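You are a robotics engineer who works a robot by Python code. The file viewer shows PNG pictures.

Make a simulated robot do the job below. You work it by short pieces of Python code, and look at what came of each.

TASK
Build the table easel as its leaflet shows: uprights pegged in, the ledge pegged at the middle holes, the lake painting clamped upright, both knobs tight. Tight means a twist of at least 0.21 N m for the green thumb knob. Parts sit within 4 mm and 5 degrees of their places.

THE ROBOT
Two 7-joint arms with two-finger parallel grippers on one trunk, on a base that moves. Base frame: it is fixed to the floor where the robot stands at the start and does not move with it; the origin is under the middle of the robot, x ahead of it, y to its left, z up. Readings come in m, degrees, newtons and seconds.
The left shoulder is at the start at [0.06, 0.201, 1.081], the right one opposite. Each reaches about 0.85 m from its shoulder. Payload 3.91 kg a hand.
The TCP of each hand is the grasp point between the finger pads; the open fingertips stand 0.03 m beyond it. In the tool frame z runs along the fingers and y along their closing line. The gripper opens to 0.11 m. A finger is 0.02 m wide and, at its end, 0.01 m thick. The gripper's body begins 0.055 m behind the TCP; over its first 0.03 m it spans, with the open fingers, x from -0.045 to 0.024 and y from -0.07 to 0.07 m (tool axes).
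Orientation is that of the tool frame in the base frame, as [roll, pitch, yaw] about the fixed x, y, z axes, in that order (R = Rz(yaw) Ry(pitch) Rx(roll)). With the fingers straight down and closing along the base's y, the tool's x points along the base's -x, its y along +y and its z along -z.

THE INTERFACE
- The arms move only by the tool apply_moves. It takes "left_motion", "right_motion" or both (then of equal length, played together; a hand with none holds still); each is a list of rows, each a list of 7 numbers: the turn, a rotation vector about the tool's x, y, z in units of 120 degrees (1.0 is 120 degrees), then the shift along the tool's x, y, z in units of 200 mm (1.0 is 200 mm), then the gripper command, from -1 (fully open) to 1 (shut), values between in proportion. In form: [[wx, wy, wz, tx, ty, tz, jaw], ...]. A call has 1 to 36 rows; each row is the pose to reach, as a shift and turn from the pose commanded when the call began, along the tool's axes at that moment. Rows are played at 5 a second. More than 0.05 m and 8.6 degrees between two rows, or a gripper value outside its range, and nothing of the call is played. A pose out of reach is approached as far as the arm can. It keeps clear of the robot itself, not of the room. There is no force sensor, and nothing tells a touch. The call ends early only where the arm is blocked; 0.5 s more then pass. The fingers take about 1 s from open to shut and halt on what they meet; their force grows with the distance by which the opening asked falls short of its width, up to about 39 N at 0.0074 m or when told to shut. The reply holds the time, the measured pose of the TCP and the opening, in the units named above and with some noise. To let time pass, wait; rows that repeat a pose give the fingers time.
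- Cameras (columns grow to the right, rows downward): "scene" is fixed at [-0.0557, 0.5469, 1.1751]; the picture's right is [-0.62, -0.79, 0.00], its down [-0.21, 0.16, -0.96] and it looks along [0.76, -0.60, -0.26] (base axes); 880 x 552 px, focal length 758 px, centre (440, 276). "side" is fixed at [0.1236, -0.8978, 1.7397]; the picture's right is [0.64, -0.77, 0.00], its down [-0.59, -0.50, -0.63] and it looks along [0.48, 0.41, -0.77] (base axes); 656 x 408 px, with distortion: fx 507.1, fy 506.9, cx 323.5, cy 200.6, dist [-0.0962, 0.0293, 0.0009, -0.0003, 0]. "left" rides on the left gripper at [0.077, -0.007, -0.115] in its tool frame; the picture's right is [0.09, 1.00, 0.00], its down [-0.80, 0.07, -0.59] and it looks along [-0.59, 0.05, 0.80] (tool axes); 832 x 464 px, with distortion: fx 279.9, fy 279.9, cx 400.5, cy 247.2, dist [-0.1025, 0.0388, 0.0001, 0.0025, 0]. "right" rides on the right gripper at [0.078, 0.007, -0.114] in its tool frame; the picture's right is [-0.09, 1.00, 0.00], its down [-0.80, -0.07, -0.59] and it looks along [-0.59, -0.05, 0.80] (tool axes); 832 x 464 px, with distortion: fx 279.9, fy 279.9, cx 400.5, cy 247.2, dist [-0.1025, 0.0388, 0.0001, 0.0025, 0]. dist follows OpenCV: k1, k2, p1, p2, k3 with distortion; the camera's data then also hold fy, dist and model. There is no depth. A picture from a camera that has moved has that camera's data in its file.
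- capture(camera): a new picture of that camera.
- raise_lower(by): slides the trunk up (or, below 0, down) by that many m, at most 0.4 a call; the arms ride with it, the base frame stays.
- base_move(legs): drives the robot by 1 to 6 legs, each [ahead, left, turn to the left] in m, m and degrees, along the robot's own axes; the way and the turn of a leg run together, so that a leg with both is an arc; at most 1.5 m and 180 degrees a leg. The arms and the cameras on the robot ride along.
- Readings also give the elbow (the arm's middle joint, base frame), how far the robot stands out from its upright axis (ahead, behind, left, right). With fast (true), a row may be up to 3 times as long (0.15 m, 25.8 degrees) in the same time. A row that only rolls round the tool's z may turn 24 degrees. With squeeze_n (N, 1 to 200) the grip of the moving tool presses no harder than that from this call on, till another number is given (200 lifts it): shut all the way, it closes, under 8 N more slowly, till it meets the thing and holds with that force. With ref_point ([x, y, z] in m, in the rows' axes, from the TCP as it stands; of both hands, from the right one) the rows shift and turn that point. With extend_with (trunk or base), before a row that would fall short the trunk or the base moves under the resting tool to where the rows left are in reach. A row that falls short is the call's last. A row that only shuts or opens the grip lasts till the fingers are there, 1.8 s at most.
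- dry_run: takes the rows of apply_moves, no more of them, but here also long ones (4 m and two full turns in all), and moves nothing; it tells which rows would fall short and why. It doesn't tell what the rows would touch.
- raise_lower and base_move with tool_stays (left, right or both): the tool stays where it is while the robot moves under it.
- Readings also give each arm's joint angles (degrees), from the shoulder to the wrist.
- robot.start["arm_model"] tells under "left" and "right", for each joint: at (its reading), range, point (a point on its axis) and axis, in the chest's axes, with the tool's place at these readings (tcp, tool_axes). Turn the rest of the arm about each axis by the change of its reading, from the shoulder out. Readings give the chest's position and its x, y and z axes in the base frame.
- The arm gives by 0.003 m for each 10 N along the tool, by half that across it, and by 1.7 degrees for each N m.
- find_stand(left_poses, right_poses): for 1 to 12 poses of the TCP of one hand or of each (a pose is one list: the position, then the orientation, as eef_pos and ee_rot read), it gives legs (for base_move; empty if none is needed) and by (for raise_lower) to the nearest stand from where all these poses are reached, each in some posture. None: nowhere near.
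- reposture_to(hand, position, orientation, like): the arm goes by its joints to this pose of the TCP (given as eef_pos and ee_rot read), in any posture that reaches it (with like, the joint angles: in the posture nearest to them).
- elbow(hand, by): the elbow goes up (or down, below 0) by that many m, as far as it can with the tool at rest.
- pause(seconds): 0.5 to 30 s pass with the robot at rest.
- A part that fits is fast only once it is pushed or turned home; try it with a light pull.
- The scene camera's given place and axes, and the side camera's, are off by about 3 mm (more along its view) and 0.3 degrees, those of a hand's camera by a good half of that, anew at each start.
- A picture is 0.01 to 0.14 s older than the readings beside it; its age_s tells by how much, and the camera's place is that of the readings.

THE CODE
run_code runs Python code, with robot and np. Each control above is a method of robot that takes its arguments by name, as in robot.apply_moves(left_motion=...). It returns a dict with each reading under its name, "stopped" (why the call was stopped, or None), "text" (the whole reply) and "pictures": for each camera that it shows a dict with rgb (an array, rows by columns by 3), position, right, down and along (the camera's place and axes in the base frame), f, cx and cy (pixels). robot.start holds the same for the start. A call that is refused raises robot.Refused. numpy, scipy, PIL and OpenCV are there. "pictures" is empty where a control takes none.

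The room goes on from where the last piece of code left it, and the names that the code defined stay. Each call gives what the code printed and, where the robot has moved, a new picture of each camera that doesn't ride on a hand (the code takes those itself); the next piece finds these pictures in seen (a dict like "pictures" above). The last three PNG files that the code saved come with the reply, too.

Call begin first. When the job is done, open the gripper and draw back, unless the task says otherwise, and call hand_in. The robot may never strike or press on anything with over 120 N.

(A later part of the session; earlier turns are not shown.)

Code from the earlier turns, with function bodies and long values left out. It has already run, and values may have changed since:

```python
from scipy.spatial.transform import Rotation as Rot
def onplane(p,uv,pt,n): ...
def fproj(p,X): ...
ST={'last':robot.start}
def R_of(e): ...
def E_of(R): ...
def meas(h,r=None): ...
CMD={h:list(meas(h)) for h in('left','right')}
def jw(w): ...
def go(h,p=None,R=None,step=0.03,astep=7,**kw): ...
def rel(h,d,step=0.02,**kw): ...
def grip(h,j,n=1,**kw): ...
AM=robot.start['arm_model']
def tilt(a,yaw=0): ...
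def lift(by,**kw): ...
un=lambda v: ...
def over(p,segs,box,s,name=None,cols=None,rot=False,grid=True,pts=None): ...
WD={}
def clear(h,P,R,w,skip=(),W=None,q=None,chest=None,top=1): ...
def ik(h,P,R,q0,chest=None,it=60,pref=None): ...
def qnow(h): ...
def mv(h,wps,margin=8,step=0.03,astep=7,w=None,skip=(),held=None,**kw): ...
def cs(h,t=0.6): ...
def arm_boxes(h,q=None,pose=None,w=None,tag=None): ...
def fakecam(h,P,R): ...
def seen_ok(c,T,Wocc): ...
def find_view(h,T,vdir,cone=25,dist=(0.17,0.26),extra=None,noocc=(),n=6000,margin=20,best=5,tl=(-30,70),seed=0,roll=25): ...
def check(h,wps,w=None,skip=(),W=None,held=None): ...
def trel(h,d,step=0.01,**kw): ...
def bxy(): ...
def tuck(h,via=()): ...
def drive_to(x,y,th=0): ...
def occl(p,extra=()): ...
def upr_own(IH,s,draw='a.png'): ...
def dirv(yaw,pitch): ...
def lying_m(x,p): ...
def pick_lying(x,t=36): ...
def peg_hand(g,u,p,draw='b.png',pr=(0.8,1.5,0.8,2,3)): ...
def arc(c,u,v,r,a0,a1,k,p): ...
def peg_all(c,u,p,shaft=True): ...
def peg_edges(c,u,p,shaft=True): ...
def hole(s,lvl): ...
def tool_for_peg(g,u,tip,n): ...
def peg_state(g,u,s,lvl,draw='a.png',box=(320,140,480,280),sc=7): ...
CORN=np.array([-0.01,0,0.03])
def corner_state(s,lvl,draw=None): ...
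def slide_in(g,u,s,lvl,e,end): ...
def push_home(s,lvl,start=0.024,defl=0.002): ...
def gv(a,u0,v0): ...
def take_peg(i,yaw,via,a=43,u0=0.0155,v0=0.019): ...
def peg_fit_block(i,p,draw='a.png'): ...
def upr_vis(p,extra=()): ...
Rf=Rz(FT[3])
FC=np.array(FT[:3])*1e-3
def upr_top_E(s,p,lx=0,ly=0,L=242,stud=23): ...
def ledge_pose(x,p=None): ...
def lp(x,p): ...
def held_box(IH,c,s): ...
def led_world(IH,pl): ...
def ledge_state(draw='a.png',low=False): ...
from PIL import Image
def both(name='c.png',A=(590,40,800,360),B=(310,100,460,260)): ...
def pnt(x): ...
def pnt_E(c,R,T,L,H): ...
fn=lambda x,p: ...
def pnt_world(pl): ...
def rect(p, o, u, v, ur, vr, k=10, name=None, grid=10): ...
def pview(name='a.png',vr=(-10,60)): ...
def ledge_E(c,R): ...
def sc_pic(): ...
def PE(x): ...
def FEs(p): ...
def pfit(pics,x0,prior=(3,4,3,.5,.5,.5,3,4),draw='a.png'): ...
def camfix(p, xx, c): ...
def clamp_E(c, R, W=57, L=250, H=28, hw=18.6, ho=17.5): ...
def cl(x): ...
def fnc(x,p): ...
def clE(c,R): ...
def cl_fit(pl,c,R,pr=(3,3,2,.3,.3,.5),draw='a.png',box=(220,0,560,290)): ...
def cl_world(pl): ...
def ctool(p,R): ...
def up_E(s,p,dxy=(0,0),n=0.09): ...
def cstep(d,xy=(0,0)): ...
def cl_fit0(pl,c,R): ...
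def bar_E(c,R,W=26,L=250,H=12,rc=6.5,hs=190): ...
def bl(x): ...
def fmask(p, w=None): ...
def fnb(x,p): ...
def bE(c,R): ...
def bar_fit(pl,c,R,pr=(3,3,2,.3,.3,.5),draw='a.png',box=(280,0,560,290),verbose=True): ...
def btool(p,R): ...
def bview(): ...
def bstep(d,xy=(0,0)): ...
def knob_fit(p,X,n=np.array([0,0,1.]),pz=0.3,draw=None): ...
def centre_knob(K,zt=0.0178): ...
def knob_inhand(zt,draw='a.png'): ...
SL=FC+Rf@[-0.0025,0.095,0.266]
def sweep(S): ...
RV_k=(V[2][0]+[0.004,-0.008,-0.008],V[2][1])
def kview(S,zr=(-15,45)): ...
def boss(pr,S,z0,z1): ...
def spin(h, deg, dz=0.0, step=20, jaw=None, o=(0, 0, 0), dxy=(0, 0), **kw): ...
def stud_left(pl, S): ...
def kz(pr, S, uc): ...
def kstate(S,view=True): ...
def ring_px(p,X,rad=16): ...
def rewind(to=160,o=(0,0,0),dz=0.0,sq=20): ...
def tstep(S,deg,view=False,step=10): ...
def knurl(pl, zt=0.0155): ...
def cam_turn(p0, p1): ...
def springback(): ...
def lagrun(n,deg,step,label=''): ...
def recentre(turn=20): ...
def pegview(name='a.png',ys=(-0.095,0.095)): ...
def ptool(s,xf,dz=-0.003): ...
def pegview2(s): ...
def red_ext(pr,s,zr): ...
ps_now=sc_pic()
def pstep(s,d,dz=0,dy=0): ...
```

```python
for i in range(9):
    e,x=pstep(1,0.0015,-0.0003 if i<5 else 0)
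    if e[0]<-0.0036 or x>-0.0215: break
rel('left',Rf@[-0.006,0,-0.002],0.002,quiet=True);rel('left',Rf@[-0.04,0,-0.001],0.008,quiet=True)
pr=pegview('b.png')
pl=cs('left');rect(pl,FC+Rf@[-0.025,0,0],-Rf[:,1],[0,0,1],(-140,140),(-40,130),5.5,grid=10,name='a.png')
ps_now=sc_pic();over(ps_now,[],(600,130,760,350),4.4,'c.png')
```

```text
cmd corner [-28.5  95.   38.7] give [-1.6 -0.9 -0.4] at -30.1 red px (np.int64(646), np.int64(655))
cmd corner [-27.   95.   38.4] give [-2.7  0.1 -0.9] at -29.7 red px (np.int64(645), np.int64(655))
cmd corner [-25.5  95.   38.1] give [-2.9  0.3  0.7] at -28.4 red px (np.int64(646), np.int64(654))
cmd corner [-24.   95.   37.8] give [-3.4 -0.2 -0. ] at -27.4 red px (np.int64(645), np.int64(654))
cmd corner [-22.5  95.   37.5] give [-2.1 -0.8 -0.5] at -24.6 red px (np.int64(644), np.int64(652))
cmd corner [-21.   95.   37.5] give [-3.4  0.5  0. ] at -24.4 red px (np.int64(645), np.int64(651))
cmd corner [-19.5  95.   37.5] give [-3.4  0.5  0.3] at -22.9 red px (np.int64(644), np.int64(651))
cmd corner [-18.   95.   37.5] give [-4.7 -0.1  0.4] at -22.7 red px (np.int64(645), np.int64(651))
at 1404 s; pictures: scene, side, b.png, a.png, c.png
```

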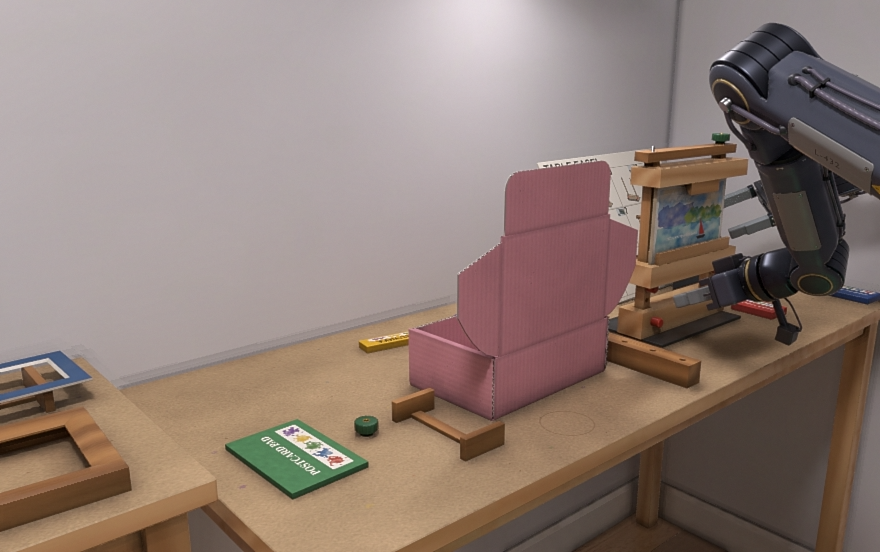

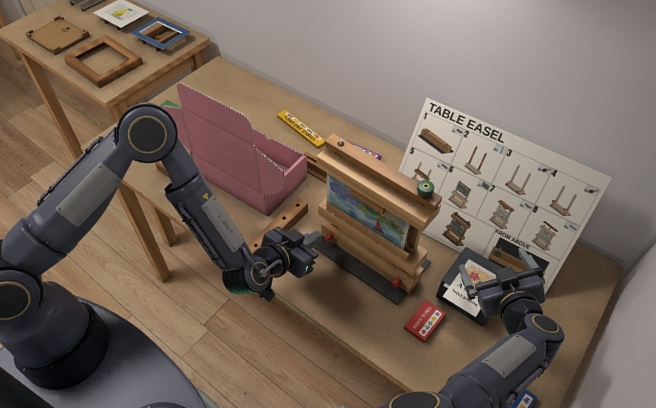

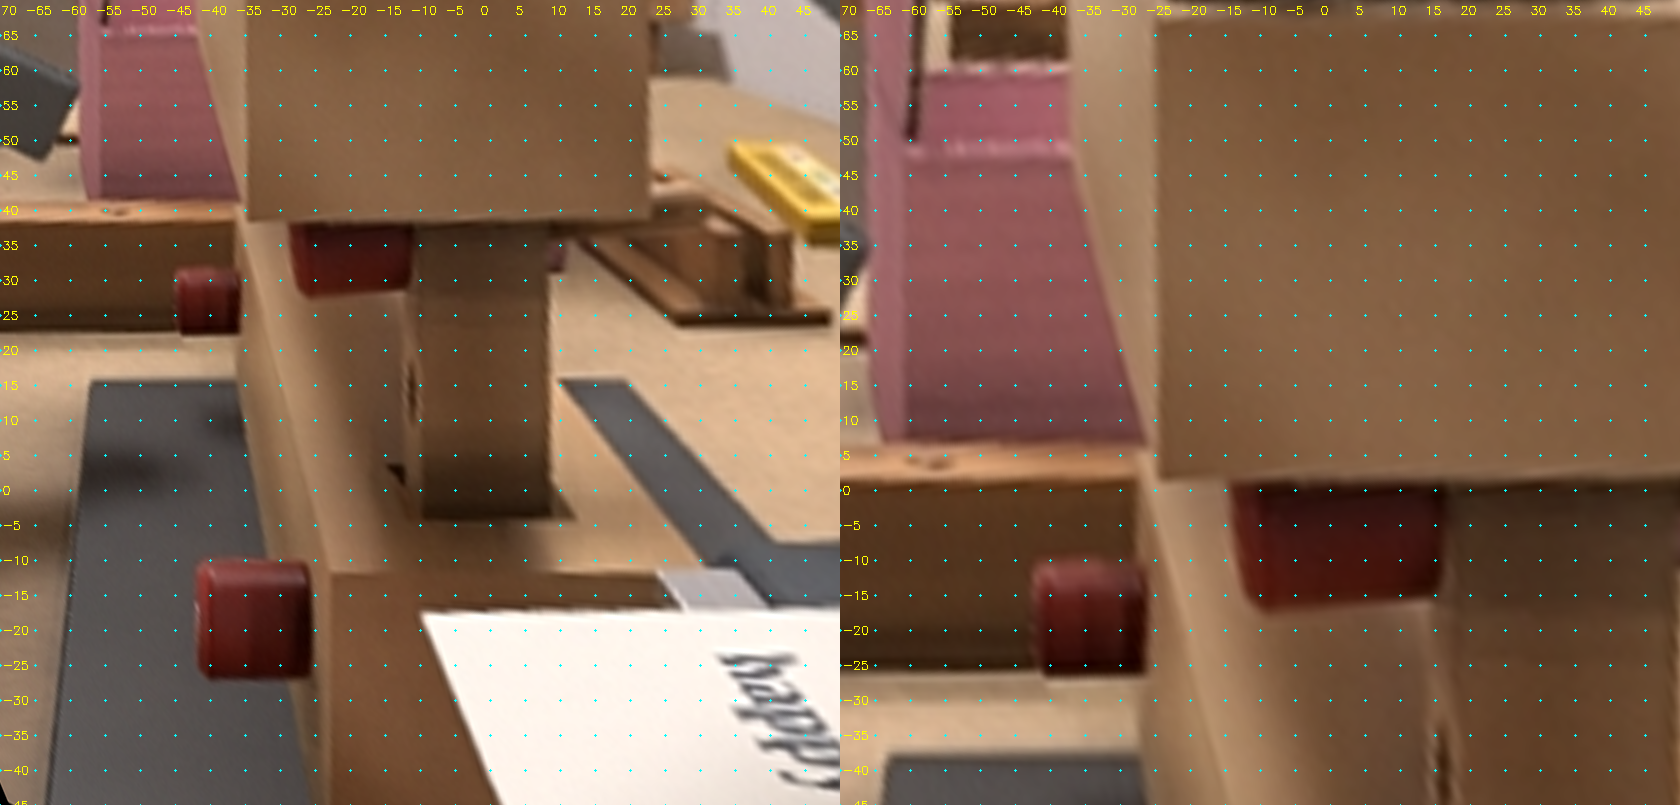

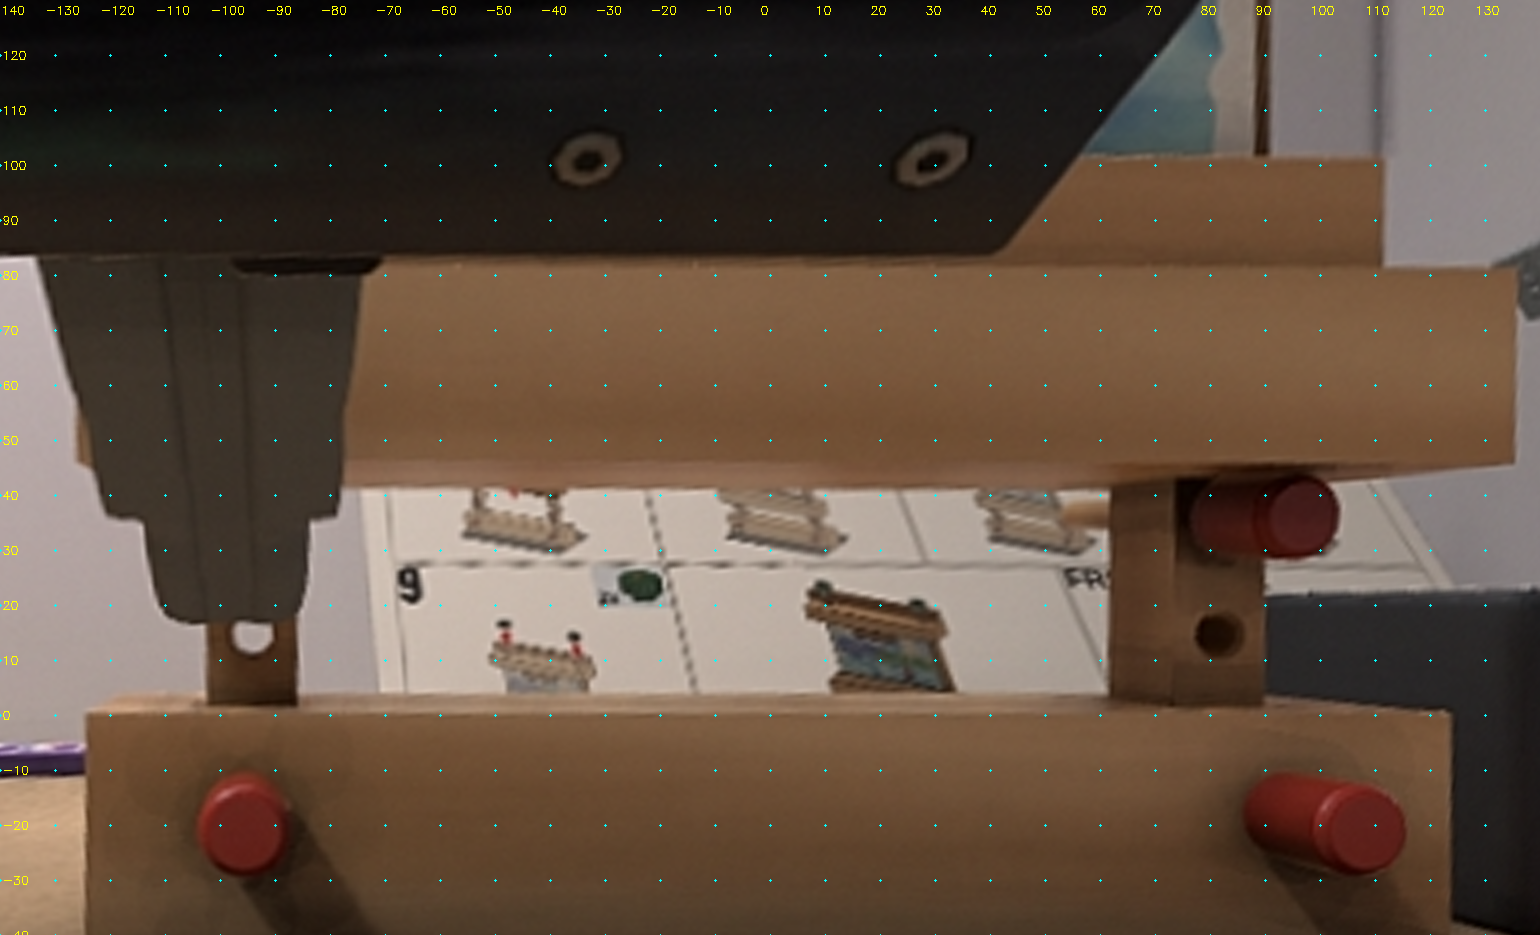

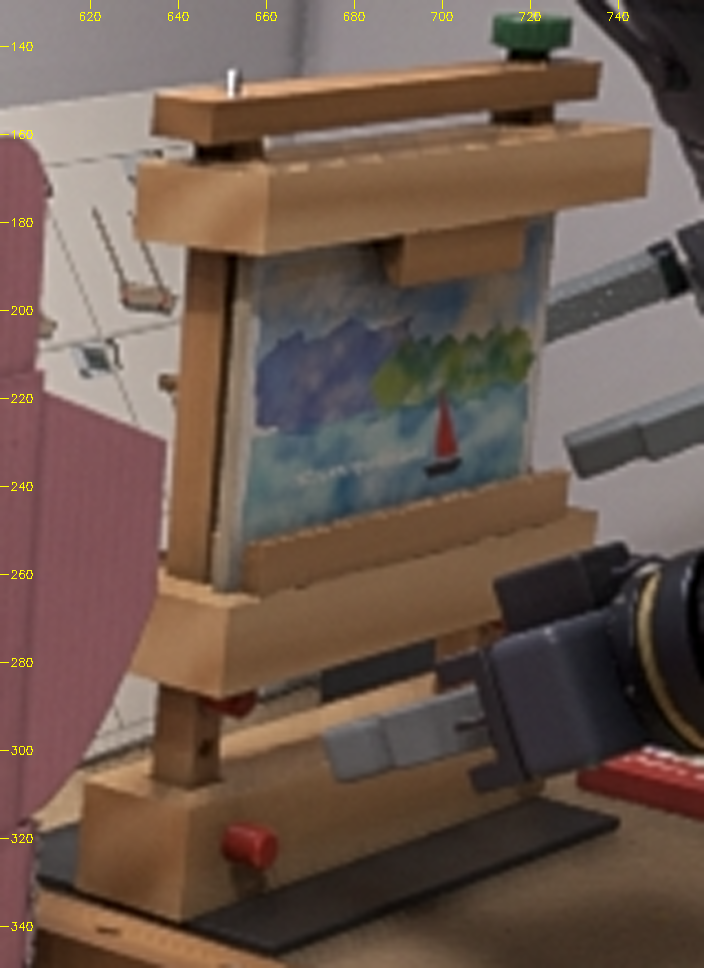

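```python
mv('left',[((0.53,-0.47,0.88),tilt(55,0)),((0.45,-0.35,0.99),tilt(20,0))],margin=15,astep=5)
mv('right',[((0.60,-0.85,0.97),R_of([-170,35,-135])),((0.48,-0.82,1.02),tilt(0,30))],margin=20)
lift(0.05)
tuck('left');tuck('right');print(qnow('left'),qnow('right'))
drive_to(0.06,-0.13);drive_to(0.17,-0.13)
grip('left',jw(0.05),quiet=True)
KA=np.array([0.6711,0.0847,0.7590])
mv('left',[((0.60,0.16,1.0),tilt(0,-45)),((0.672,0.10,0.87),tilt(0,-90))],margin=15)
pl=cs('left');X=knob_fit(pl,KA,draw='a.png');print(X)
print(check('left',[((KA[0],KA[1],0.775),tilt(0,-90))],skip=('knobA',)))
```

```text
check left [(40.3, 'ledge'), (49.2, 'pL1'), (55.2, 'pL0'), (67.7, 'paint')] ikerr 0.0 lim 25 q [  7.  22.  44. 117. -55.  55.  67.]
left pos [ 0.4481 -0.3509  0.9905] rot [-179.7, 20.0, 179.9] w 0.0 q [7.9, 21.8, 44.3, 118.1, -55.9, 53.9, 67.6] | err mm [-1.9 -0.9  0.5] deg [-0.28  0.   -0.2 ]
check right [(55.3, 'gift'), (69.4, 'ledge'), (90.2, 'wallr/arm'), (92.6, 'uR')] ikerr 0.0 lim 45 q [  6.  17. -11.  89. -17.  70. -42.]
right pos [ 0.4813 -0.8218  1.0195] rot [-179.7, -0.2, -150.0] w 0.1102 q [5.5, 16.4, -11.5, 88.7, -17.5, 69.9, -41.3] | err mm [ 1.3 -1.8 -0.5] deg [-0.36  0.02  0.  ]
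None [0.0395, -0.4388, 1.0803] [-0.525, 0.065]
check left [(160.7, 'lid'), (164.5, 'flap5'), (172.0, 'flap4'), (250.0, 'rightA0/arm')] ikerr 0.0 lim 31 q [ 34. -19.  23. 116. -12.  78.  -9.]
left pos [ 0.309  -0.1354  1.1333] rot [179.9, 0.1, 179.7] w 0.0 q [31.6, -19.1, 21.3, 115.7, -13.2, 78.3, -8.8] | err mm [1.5 2.  3.3] deg [ 0.1 -0.1 -0.3]
check right [(194.1, 'wallr'), (205.8, 'clamp'), (207.7, 'knobR'), (263.6, 'leftA0/arm')] ikerr 0.0 lim 34 q [ -4. -17.  -4. 116. -21.  81.   3.]
right pos [ 0.3049 -0.7386  1.1317] rot [-179.9, -0.2, 179.9] w 0.1102 q [-3.8, -17.1, -3.6, 116.2, -21.5, 81.7, 3.3] | err mm [-2.6 -1.2  1.7] deg [-0.1  0.2 -0.1]
[ 31.6 -19.   21.5 115.8 -13.3  78.3  -8.6] [ -3.8 -17.1  -3.6 116.2 -21.5  81.7   3.3]
None [0.0602, -0.1276, -0.2] [0.314, 0.287, 0.36, 0.381] [0.0603, -0.1307, 1.08]
None [0.1714, -0.1353, -0.2] [0.315, 0.287, 0.36, 0.381] [0.1717, -0.1324, 1.0816]
check left [(48.2, 'flap4'), (66.4, 'flap3'), (68.6, 'flap5'), (147.1, 'lid')] ikerr 0.0 lim 36 q [ 22.  48.  27.  94. -52.  53. -57.]
left pos [0.6728 0.0981 0.8698] rot [180.0, -0.2, 90.0] w 0.0499 q [21.7, 47.2, 25.7, 94.8, -51.7, 52.8, -56.9] | err mm [ 0.8 -1.9 -0.2] deg [ 0.2 -0.  -0. ]
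[0.674  0.0853 0.759 ]
check left [(3.0, 'table'), (29.6, 'cst1'), (35.2, 'flap4'), (46.5, 'flap3')] ikerr 0.0 lim 57 q [ 20.  59.  19.  92. -59.  43. -51.]
3.0
at 1424 s; pictures: scene, side, a.png
```

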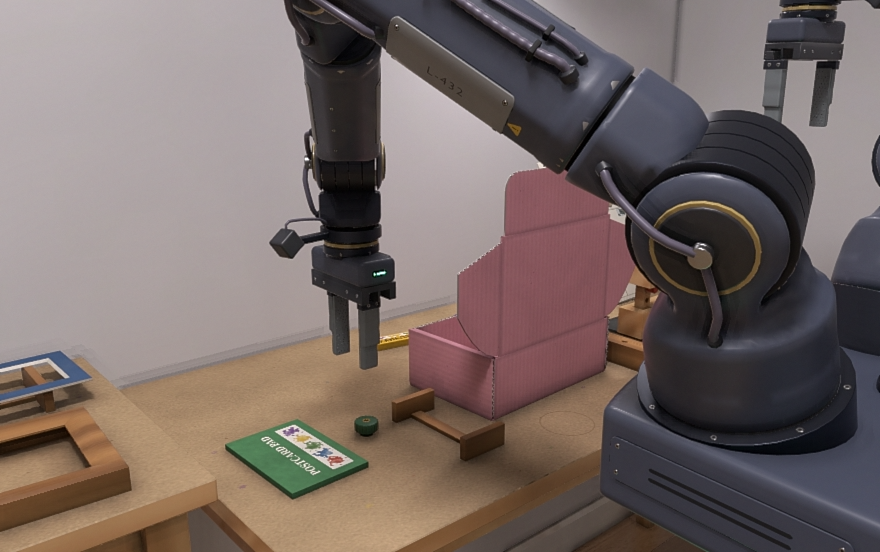

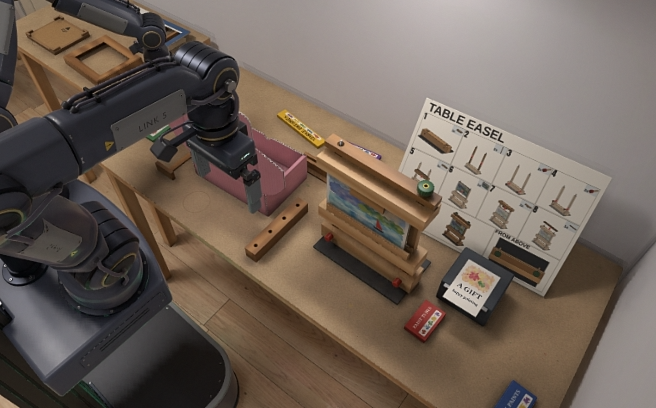

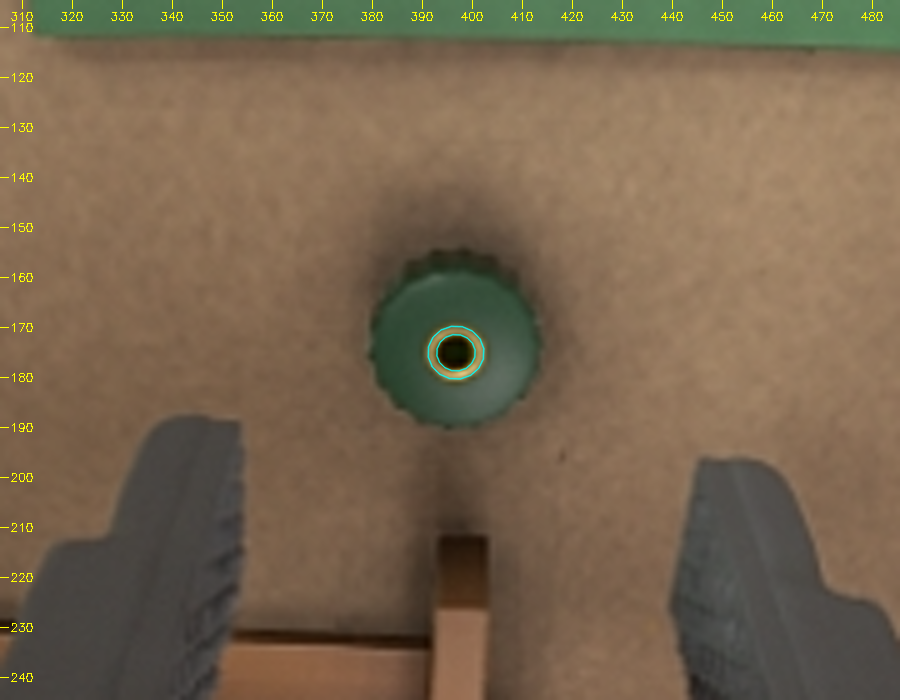

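```python
KA=np.array([0.674,0.0853,0.7595]);TG=np.array([-0.0003,0.00065,0.0155])
mv('left',[((KA[0],KA[1],0.80),tilt(0,-90))],margin=5,step=0.015,skip=('knobA',))
def centre_knob(K):
    for it in range(8):
        pl=cs('left');X=knob_fit(pl,K,draw='a.png');P,R=pl['tcp'];m=meas('left')
        Pz=(P[2]+m[0][2])/2;X2=onplane(pl,[fproj(pl,X[None])[0]],[0,0,K[2]+P[2]-Pz],[0,0,1])[0]
        e=R.T@(X2-P)-TG;print(np.round(e*1e3,2),round(m[0][2],4))
        if abs(e[0])<0.0006 and abs(e[1])<0.0008 and abs(e[2])<0.001: return e
        trel('left',(e[0],e[1],e[2] if e[2]<0.008 else e[2]-0.005),0.004,quiet=True)
    return None
e=centre_knob(KA)
if e is not None:
    grip('left',1,squeeze_n=8,quiet=True);grip('left',1,squeeze_n=20)
    rel('left',(0,0,0.04),0.008)
    IHK=knob_inhand(0.0155)
```

```text
check left [(28.0, 'table'), (32.4, 'cst1'), (34.4, 'flap4'), (41.8, 'flap3')] ikerr 0.0 lim 58 q [ 20.  56.  21.  93. -57.  46. -52.]
left pos [0.6738 0.0821 0.8005] rot [180.0, -0.2, 90.1] w 0.0499 q [19.4, 56.2, 20.4, 93.1, -57.1, 45.6, -51.8] | err mm [-0.2 -3.2  0.5] deg [0.2 0.  0.1]
[ 0.94 -1.69 25.63] 0.8007
[ 0.02 -0.33  4.71] 0.7803
[ 0.33 -0.22 -0.07] 0.7757
left pos [0.6736 0.0832 0.7759] rot [-179.8, 0.0, 90.0] w 0.0281 q [20.3, 59.6, 19.9, 92.0, -59.7, 43.9, -50.6] | err mm [ 1.6 -3.1  1.2] deg [-0.   0.2 -0. ]
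left pos [0.6723 0.0836 0.8155] rot [-179.8, 0.0, 90.0] w 0.0281 q [20.1, 54.3, 22.3, 93.8, -56.2, 47.6, -52.5] | err mm [ 0.3 -2.7  0.8] deg [-0.   0.2 -0. ]
in hand [-0.01  0.63 15.5 ] w 0.0281
at 1434 s; pictures: scene, side, a.png
```

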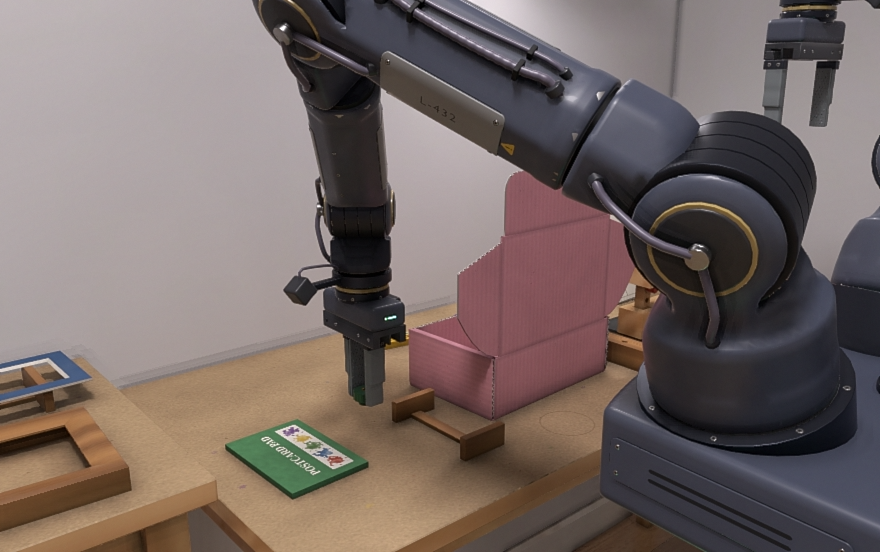

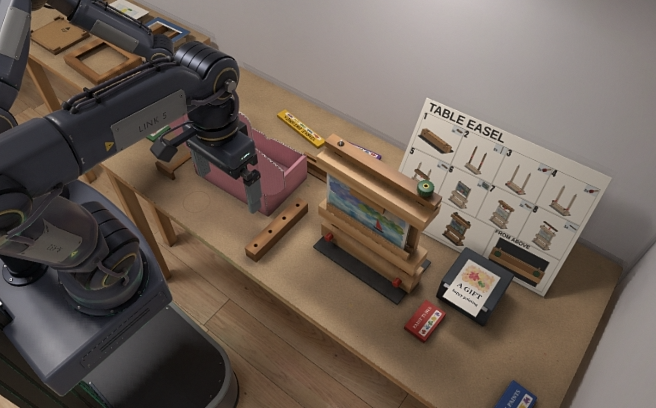

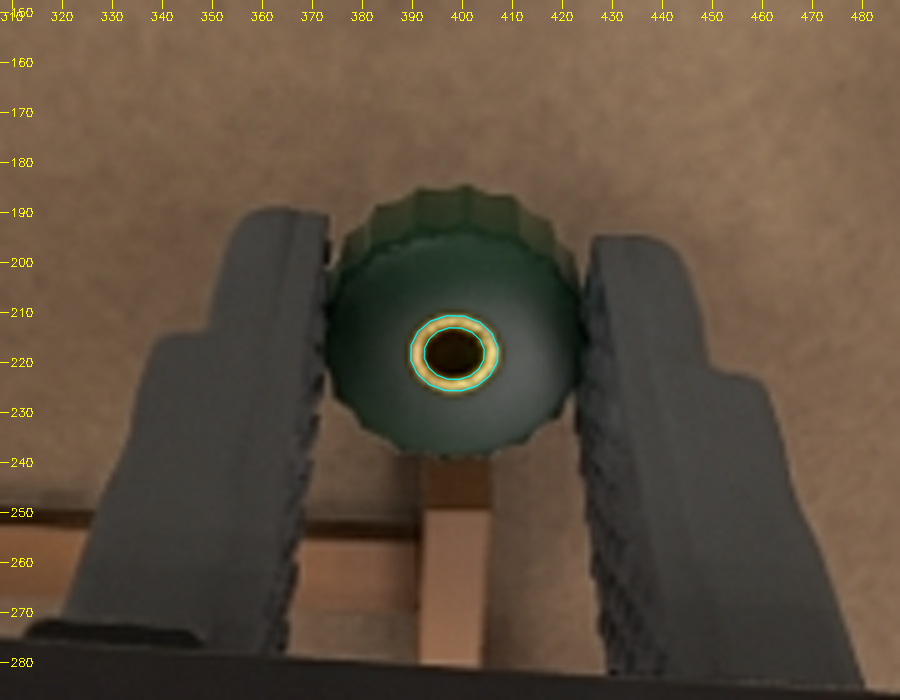

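```python
import inspect
print(meas('left'),meas('right'))
print(list(WD.keys()))
```

```text
(array([0.6725, 0.0835, 0.8156]), array([[ 0.    ,  1.    , -0.0035],
       [ 1.    , -0.    , -0.0017],
       [-0.0017, -0.0035, -1.    ]])) (array([ 0.4405, -0.4334,  1.1307]), array([[-1.    , -0.    , -0.0052],
       [-0.    ,  1.    , -0.    ],
       [ 0.0052, -0.    , -1.    ]]))
['table', 'table2', 'wall', 'wallr', 'pink', 'lid', 'leaflet', 'gift', 'tubes', 'foot', 'plate', 'pegblock', 'flap0', 'flap1', 'flap2', 'flap3', 'flap4', 'flap5', 'uR', 'uL', 'pR0', 'pL0', 'pR1', 'pL1', 'ledge', 'pstand', 'paint', 'cst-1', 'cst1', 'knobA', 'clamp', 'topbar', 'knobR']
at 1434 s; pictures: none, as the robot has not moved
```

```python
WD.pop('knobA',None)
heldK=np.array([[0.014*np.cos(a),0.014*np.sin(a),z] for a in np.linspace(0,2*np.pi,8,endpoint=False) for z in (0.015,0.036)])
P,R=CMD['left']
mv('left',[((0.665,0.12,0.88),R),((0.62,0.16,1.02),R)],held=heldK,margin=8)
print(np.round(qnow('left')))
tuck('left')
print(ST['last']['left_grip_width'],bxy(),SL)
```

```text
check left [(39.7, 'held/cst1'), (41.0, 'flap4'), (45.9, 'flap3'), (46.2, 'cst1')] ikerr 0.0 lim 48 q [ 33.  23.  35.  99. -36.  67. -73.]
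left pos [0.6222 0.157  1.0199] rot [-179.8, 0.1, 90.0] w 0.0281 q [32.6, 23.4, 35.4, 98.6, -36.5, 67.1, -73.0] | err mm [ 2.2 -3.  -0.1] deg [-0.1  0.2 -0. ]
[ 33.  23.  35.  99. -36.  67. -73.]
check left [(147.1, 'flap4'), (162.8, 'flap5'), (175.0, 'flap3'), (178.1, 'lid')] ikerr 0.0 lim 36 q [ 40. -20.  28. 116. -10.  78. -11.]
left pos [0.4409 0.1603 1.1308] rot [-179.9, 0.2, -179.8] w 0.0281 q [40.0, -20.9, 28.3, 116.6, -9.9, 77.3, -10.8] | err mm [-0.3 -4.4  0.8] deg [-0.1 -0.2  0.2]
0.0281 [ 0.1712 -0.1353 -0.2   ] [ 0.6833 -0.4727  1.0585]
at 1440 s; pictures: scene, side
```

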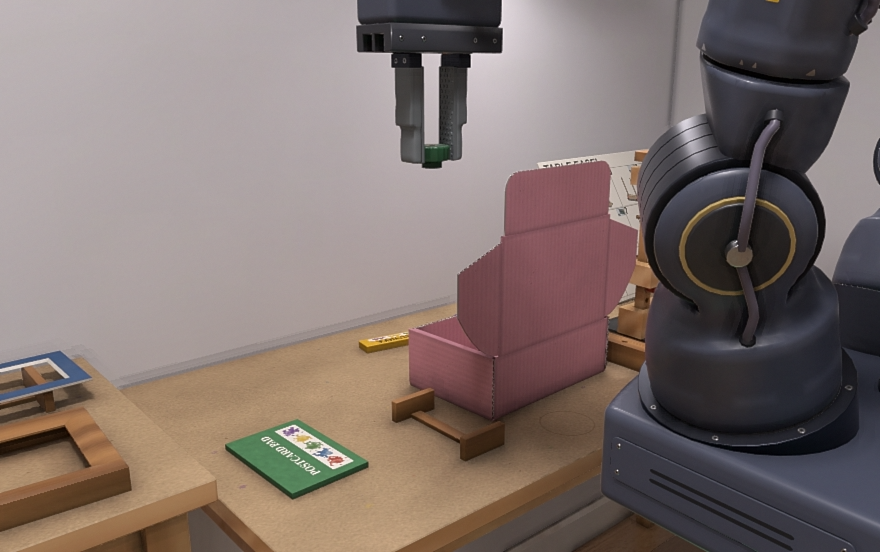

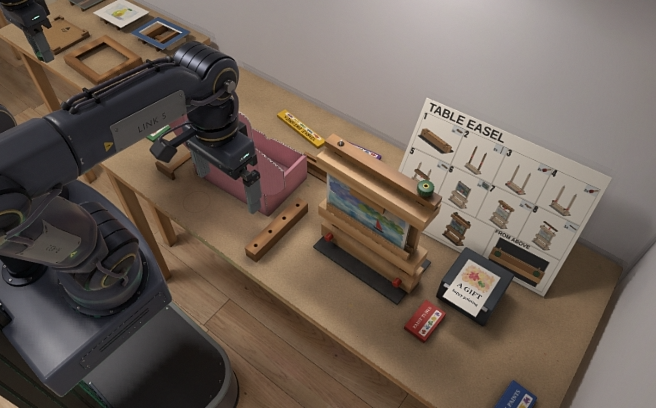

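```python
drive_to(0.11,-0.135); drive_to(0.11,-0.50); drive_to(0.18,-0.50)
lift(0.05)
print(bxy(),ST['last']['left_grip_width'])
S=SL.copy()
q=qnow('left');rg=np.array(AM['left']['range'])
for yaw in (0,-60,-120,-180,-220,0,60,100):
    if yaw==0: q=qnow('left')
    q,e=ik('left',S+[0,0,0.031],tilt(0,yaw),q,it=60);print(yaw,np.round(q),round(e,4),clear('left',S+[0,0,0.031],tilt(0,yaw),0.044,('topbar','uL'),WD,q,top=2))
```

```text
None [0.1134, -0.1327, 0.0] [0.314, 0.287, 0.351, 0.381] [0.1102, -0.1322, 1.0804]
None [0.1081, -0.4969, -0.3] [0.314, 0.287, 0.351, 0.381] [0.1069, -0.4988, 1.0794]
None [0.1781, -0.4994, -0.1] [0.315, 0.287, 0.351, 0.381] [0.1782, -0.5011, 1.0803]
None [0.179, -0.5007, 1.1274] [-0.574, 0.016]
[ 0.178  -0.4994 -0.1   ] 0.0281
0 [  1.  51.  49.  78. -52.  85.  54.] 0.0 [(33.0, 'clamp'), (60.6, 'paint')]
-60 [  5.  56.  58.  78. -59.  89.  -3.] 0.0 [(33.0, 'clamp'), (60.5, 'paint')]
-120 [  8.  60.  66.  78. -65.  94. -60.] 0.0 [(33.0, 'clamp'), (60.5, 'paint')]
-180 [   9.   64.   73.   78.  -70.   98. -118.] 0.0 [(33.0, 'clamp'), (60.6, 'paint')]
-220 [  10.   66.   76.   78.  -73.  101. -157.] 0.0 [(33.0, 'clamp'), (60.5, 'paint')]
0 [  1.  51.  49.  78. -52.  85.  54.] 0.0 [(33.0, 'clamp'), (60.6, 'paint')]
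60 [ -4.  48.  39.  78. -45.  80. 110.] 0.0 [(33.0, 'clamp'), (60.5, 'paint')]
100 [ -8.  46.  31.  78. -40.  78. 147.] 0.0 [(33.0, 'clamp'), (60.5, 'paint')]
at 1446 s; pictures: scene, side
```

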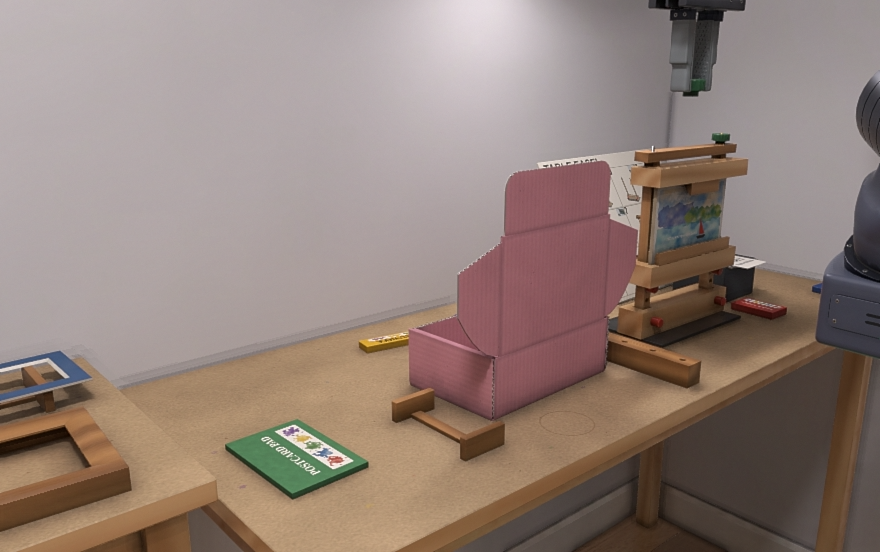

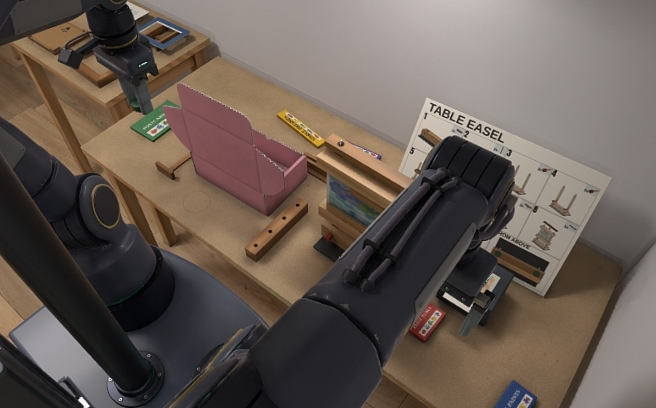

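```python
mv('left',[((0.56,-0.36,1.18),tilt(0,0)),(S+[0,0,0.075],tilt(0,0))],held=heldK,margin=8)
print(RV_k[0],E_of(RV_k[1]))
T=[S+[0,0,0.03],S+[0,0,-0.012],S+[0,0.015,0],S+[0,-0.015,0],S+[0.015,0,0],S+[-0.015,0,0]]
cands=find_view('right',T,un(np.array([0.7,0.7,-0.05])),cone=25,dist=(0.15,0.24),extra=sweep(S),noocc=('topbar','uL','sw1','sw2'),n=5000,tl=(-30,85))
```

```text
check left [(40.0, 'held/uL'), (46.3, 'uL'), (47.0, 'held/topbar'), (53.0, 'topbar')] ikerr 0.0 lim 26 q [ -2.  48.  47.  73. -48.  89.  51.]
left pos [ 0.6825 -0.474   1.1325] rot [-179.9, 0.1, -179.8] w 0.0281 q [-2.4, 47.0, 46.0, 74.4, -46.6, 87.5, 51.6] | err mm [-0.8 -1.3 -1. ] deg [-0.1 -0.1  0.2]
[ 0.7558 -0.7856  1.0295] [ 135.1834   33.4891 -169.5816]
112 [ 0.5266 -0.432   1.057 ] [-156.   51.  -94.] [-58.  31. -26. 137. -33. -30.  -5.] (24.9, 'sw1') 0.233 [ 0.94  0.35 -0.01]
at 1449 s; pictures: scene, side
```

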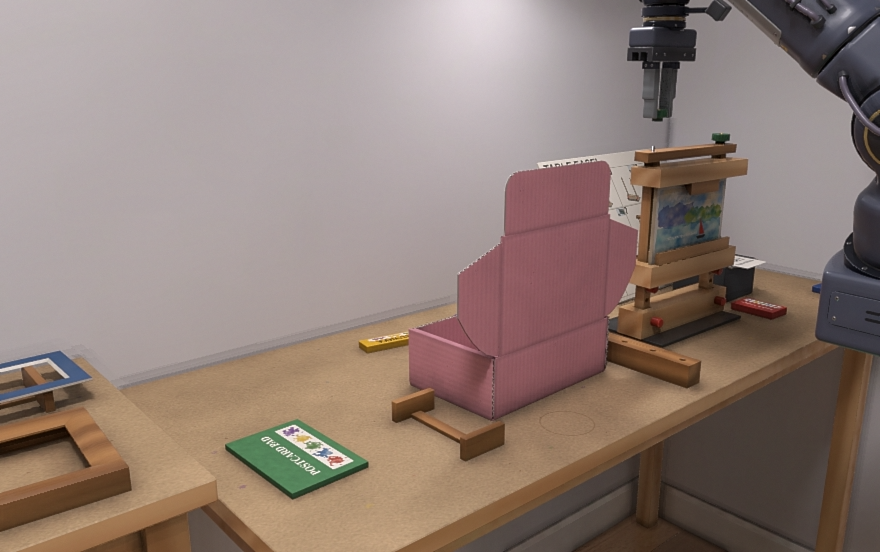

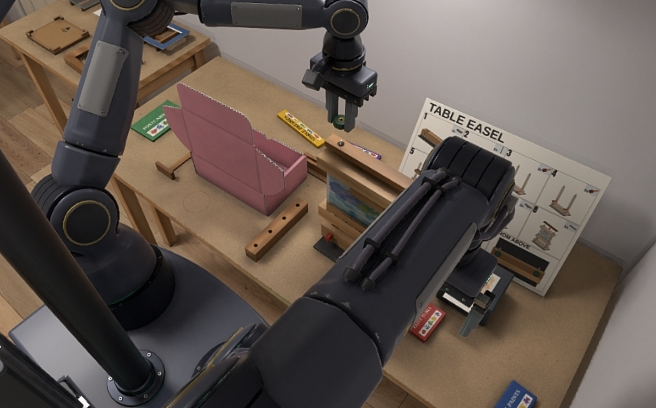

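```python
c1=find_view('right',T,un(np.array([0.55,0.83,-0.08])),cone=25,dist=(0.18,0.30),extra=sweep(S),noocc=('topbar','uL','sw1','sw2'),n=14000,tl=(-30,90),roll=50,seed=1,best=8)
```

```text
93 [ 0.5629 -0.5465  1.0001] [-135.    2.  -38.] [-28.  29. -21. 136. -60. -25. -71.] (34.1, 'clamp') 0.22 [ 0.52  0.85 -0.06]
100 [ 0.5525 -0.5586  1.0144] [-148.   16.  -42.] [  -5.   23.    5.  128.   31.   19. -154.] (26.7, 'sw2') 0.226 [ 0.46  0.88 -0.1 ]
102 [ 0.5408 -0.4961  1.0266] [-136.   -5.  -62.] [ -27.   31.   17.  139. -122.   39.   30.] (44.6, 'sw1') 0.228 [ 0.82  0.53 -0.21]
106 [ 0.5477 -0.5418  1.0279] [-139.   16.  -60.] [-39.  22. -25. 139. -52. -17. -47.] (31.2, 'sw2') 0.249 [ 0.64  0.77 -0.1 ]
107 [ 0.5332 -0.5778  1.0152] [-159.   -5.  -58.] [-24.  20.   4. 134. -62.  25. -42.] (29.4, 'sw1') 0.251 [ 0.63  0.73 -0.26]
109 [ 0.5331 -0.5668  1.0242] [-160.    4.  -62.] [-22.  19.   3. 132. -38.  22. -60.] (21.6, 'sw1') 0.251 [ 0.62  0.75 -0.25]
111 [ 0.526  -0.4417  1.0467] [-141.   32.  -71.] [ -13.   30.   27.  137. -150.   23.   79.] (33.8, 'sw1') 0.219 [ 0.9   0.44 -0.08]
111 [ 0.5819 -0.6756  1.0167] [ 165.    3. -179.] [ -4.  21.  -4. 116.  -5.  41.   1.] (49.9, 'knobR') 0.297 [ 0.61  0.77 -0.22]
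at 1449 s; pictures: none, as the robot has not moved
```

```python
print(meas('right')[0],np.round(qnow('right')))
for i in (0,2,3,4):
    P,R=c1[i]
    print(i);check('right',[((0.50,-0.66,1.10),R),(P+[-0.04,-0.02,0.01],R),(P,R)])
```

```text
[ 0.4473 -0.8003  1.1805] [ -4. -17.  -4. 116. -21.  82.   3.]
0
check right [(34.1, 'clamp'), (56.2, 'paint'), (59.5, 'topbar'), (74.2, 'wallr/arm')] ikerr 0.1613 lim 1 q [-128.  -37. -132.  140.   34.  -18. -171.]
2
check right [(48.8, 'clamp'), (66.6, 'topbar'), (72.5, 'uL'), (112.6, 'leftH0')] ikerr 0.0011 lim 1 q [ -25.   31.   20.  139. -122.   40.   29.]
3
check right [(36.8, 'clamp'), (56.6, 'topbar'), (66.2, 'paint'), (75.0, 'wallr/arm')] ikerr 0.1185 lim 1 q [-128.  -42. -112.  141.   64.  -33. -171.]
4
check right [(47.8, 'clamp'), (65.0, 'paint'), (75.8, 'topbar'), (107.2, 'knobR')] ikerr 0.0002 lim 11 q [-32.  20.  -4. 134. -58.  23. -45.]
at 1449 s; pictures: none, as the robot has not moved
```

```python
import io,contextlib
rs=np.random.RandomState(3);W={**WD,**arm_boxes('left'),**sweep(S)};Wocc={k:v for k,v in W.items() if k not in ('topbar','uL','sw1','sw2','table','table2','wall','wallr')}
rgR=np.array(AM['right']['range']);res=[]
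P4,R4=c1[4];q4,_=ik('right',P4,R4,np.array([-32,20,-4,134,-58,23,-45.]),it=40)
Tn=np.array(T)
for i in range(5000):
    P=P4+rs.randn(3)*[0.025,0.04,0.02];R=Rot.from_rotvec(rs.randn(3)*0.25).as_matrix()@R4
    c=fakecam('right',P,R);v=un(Tn.mean(0)-c['position']);D=np.linalg.norm(Tn.mean(0)-c['position'])
    if D>0.26 or c['along']@v<0.6 or not seen_ok(c,Tn,Wocc): continue
    if clear('right',P,R,0.11,W=W)[0][0]<25: continue
    q,e=ik('right',P,R,q4,it=30)
    if e>1e-3 or np.minimum(q-rgR[:,0],rgR[:,1]-q).min()<7 or q[5]<18: continue
    d=clear('right',P,R,0.11,W=W,q=q)[0]
    if d[0]<25: continue
    res.append((D*400+abs(v[2]+0.05)*60+max(0,0.75-v[1])*40,P,R,q,d,D,v))
res.sort(key=lambda a:a[0])
for o in res[:8]: print(round(o[0]),o[1],np.round(E_of(o[2])),np.round(o[3]),o[4],round(o[5],3),np.round(o[6],2))
for o in res[:4]:
    P,R=o[1],o[2];check('right',[((0.50,-0.66,1.10),R),(P+[-0.04,-0.02,0.01],R),(P,R)])
```

```text
87 [ 0.5588 -0.5543  1.0214] [-134.   20.  -24.] [  48.   45.   61.  124.  -25.   25. -124.] (25.9, 'sw2') 0.214 [ 0.35  0.94 -0.03]
98 [ 0.5174 -0.538   1.0165] [-159.   25.  -60.] [ 11.  25.  31. 131. -10.  18. -91.] (33.2, 'sw1') 0.24 [ 0.63  0.77 -0.08]
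98 [ 0.5524 -0.5349  0.9913] [-159.    1.  -79.] [-41.  32. -10. 127. -59.  21. -16.] (25.5, 'clamp') 0.221 [ 0.74  0.66 -0.15]
98 [ 0.5283 -0.534   1.0117] [-165.   16.  -67.] [-12.  25.  13. 128. -23.  22. -67.] (26.3, 'sw1') 0.228 [ 0.66  0.74 -0.15]
98 [ 0.5549 -0.5594  0.993 ] [-143.   -3.  -54.] [ -11.   27.   10.  139. -139.   20.   25.] (30.0, 'clamp') 0.239 [ 0.62  0.78 -0.09]
99 [ 0.551  -0.5347  0.9878] [-147.   -0.  -72.] [ -43.   33.  -12.  136. -119.   19.   37.] (25.5, 'clamp') 0.233 [ 0.75  0.66 -0.08]
99 [ 0.5349 -0.5173  1.0031] [-144.   -1.  -55.] [ -30.   28.    3.  138. -129.   19.   28.] (48.1, 'clamp') 0.224 [ 0.75  0.65 -0.14]
99 [ 0.5511 -0.5183  1.0204] [-137.   -3.  -52.] [ -19.   27.   12.  139. -143.   24.   33.] (34.9, 'sw2') 0.221 [ 0.7   0.68 -0.19]
check right [(26.6, 'knobR'), (35.3, 'clamp'), (37.6, 'topbar'), (49.2, 'wallr/arm')] ikerr 0.0279 lim 1 q [-128.  -46. -118.  124.  -26.   25. -123.]
check right [(61.2, 'clamp'), (80.5, 'paint'), (85.6, 'topbar'), (106.9, 'knobR')] ikerr 0.0 lim 13 q [ -35.   23.  -22.  131.   46.   25. -143.]
check right [(25.5, 'clamp'), (38.6, 'paint'), (55.1, 'topbar'), (95.9, 'knobR')] ikerr 0.0002 lim 15 q [-34.  31.  -2. 127. -65.  24. -11.]
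check right [(48.7, 'clamp'), (66.9, 'paint'), (74.2, 'topbar'), (103.4, 'knobR')] ikerr 0.0002 lim 17 q [-33.  24. -11. 128.   4.  21. -92.]
at 1449 s; pictures: none, as the robot has not moved
```

```python
RV_l=(res[1][1],res[1][2]);P,R=RV_l
mv('right',[((0.48,-0.66,1.10),R),(P+[-0.04,-0.02,0.01],R),(P,R)],margin=20)
go('left',S+[0,0,0.063],tilt(0,0))
pl,pr=kview(S)
Image.fromarray(pr['rgb']).save('b.png')
B,pts=stud_left(pl,S);P,R=pl['tcp'];print('countersink',B,'tool',np.round(R.T@(B-P)*1e3,2))
```

```text
check right [(61.2, 'clamp'), (80.5, 'paint'), (85.6, 'topbar'), (125.7, 'knobR')] ikerr 0.0002 lim 13 q [ -38.   24.  -26.  131.   50.   27. -146.]
right pos [ 0.5186 -0.5382  1.0152] rot [-159.6, 25.3, -60.3] w 0.1102 q [-37.7, 23.4, -24.8, 131.3, 48.2, 25.9, -144.4] | err mm [ 1.2 -0.2 -1.3] deg [-0.12  0.15 -0.24]
left pos [ 0.6831 -0.4735  1.1205] rot [-179.8, 0.0, -179.8] w 0.0281 q [-2.0, 47.4, 45.5, 75.7, -46.9, 85.9, 52.0] | err mm [-0.2 -0.8 -1. ] deg [-0.2 -0.   0.2]
u [ 0.78 -0.63  0.  ]
countersink [ 0.6854 -0.4726  1.05  ] tool [-2.85  0.53 70.97]
at 1457 s; pictures: scene, side, a.png, b.png
```

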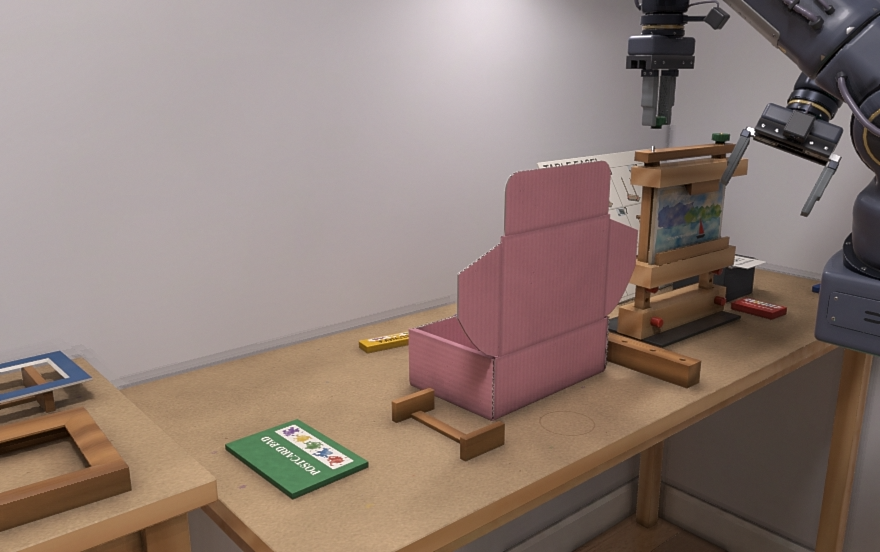

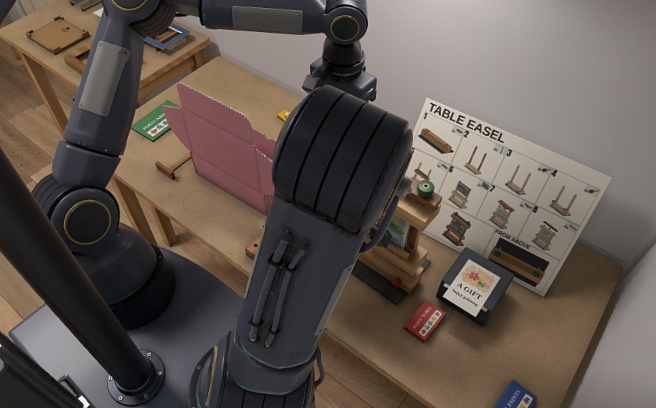

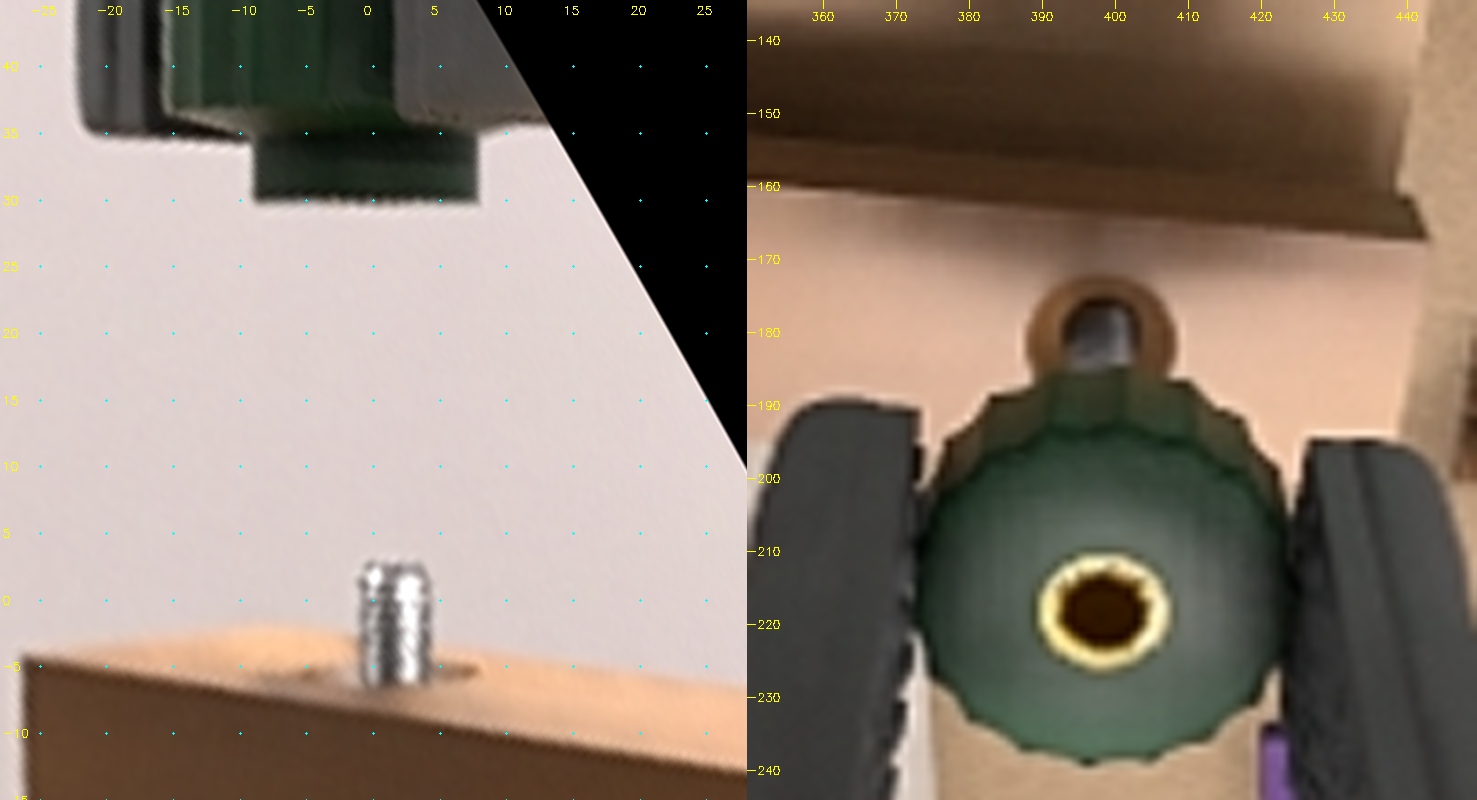

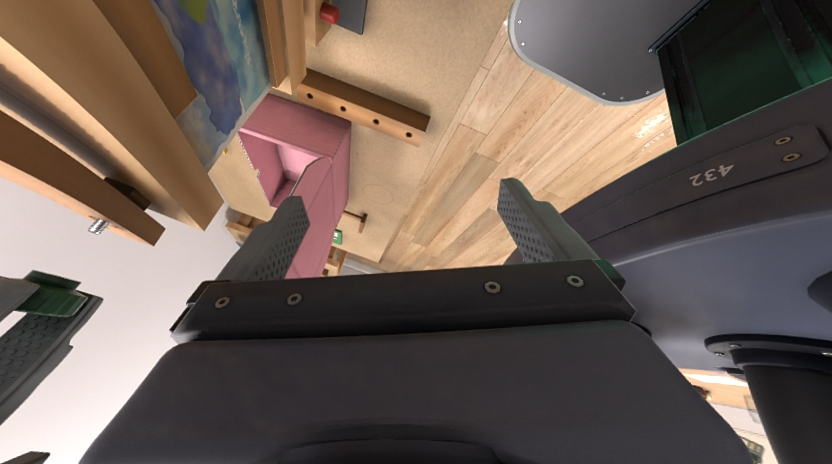

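```python
def stud_u(pr,S,z0=-4,z1=1.5):
    v=un((S-pr['position'])*[1,1,0]);u=np.cross(v,[0,0,1]);k=10
    im=rect(pr,S,u,[0,0,1],(-20,20),(z0,z1),k,grid=0).astype(float);im=im.mean(2).mean(0)
    return im
spin('left',90,step=20,dxy=(0.0027,0))
for i,d in enumerate((0,-90,-90,-90)):
    if d: spin('left',d,step=20)
    pl,pr=kview(S)
    B,pts=stud_left(pl,S);P,R=pl['tcp'];print('yaw',np.round(E_of(R)),'countersink',B,'tool',np.round(R.T@(B-P)*1e3,2),'world',np.round((B-P)*1e3,2),'boss',boss(pr,S,30.5,33.5),'err',np.round((P-CMD['left'][0])*1e3,1),'q7',qnow('left')[6])
```

```text
u [ 0.78 -0.63  0.  ]
yaw [-180.    0.  -90.] countersink [ 0.685  -0.4727  1.05  ] tool [-1.11  2.69 70.56] world [ -2.57   1.18 -70.57] boss (np.float64(2.5500000000000007), np.float64(16.7)) err [ 1.6 -1.2 -0.9] q7 135.6
u [ 0.78 -0.63  0.  ]
yaw [ 180.   -0. -180.] countersink [ 0.6854 -0.4726  1.05  ] tool [-0.62  0.01 69.78] world [  0.05   0.1  -69.78] boss (np.float64(0.8999999999999986), np.float64(16.8)) err [-0.6  0.1 -1.7] q7 51.6
u [ 0.78 -0.63  0.  ]
yaw [-180.   -0.   90.] countersink [ 0.6856 -0.473   1.05  ] tool [-0.91  0.1  69.02] world [  0.    -0.66 -69.02] boss (np.float64(1.1499999999999986), np.float64(16.7)) err [-0.4  0.4 -2.5] q7 -32.8
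u [ 0.78 -0.63  0.  ]
yaw [-180.    0.    0.] countersink [ 0.6849 -0.474   1.05  ] tool [-1.57  1.39 70.19] world [ -1.83  -1.17 -70.19] boss (np.float64(1.25), np.float64(16.7)) err [ 0.7 -0.1 -1.3] q7 -119.3
at 1468 s; pictures: scene, side, a.png
```

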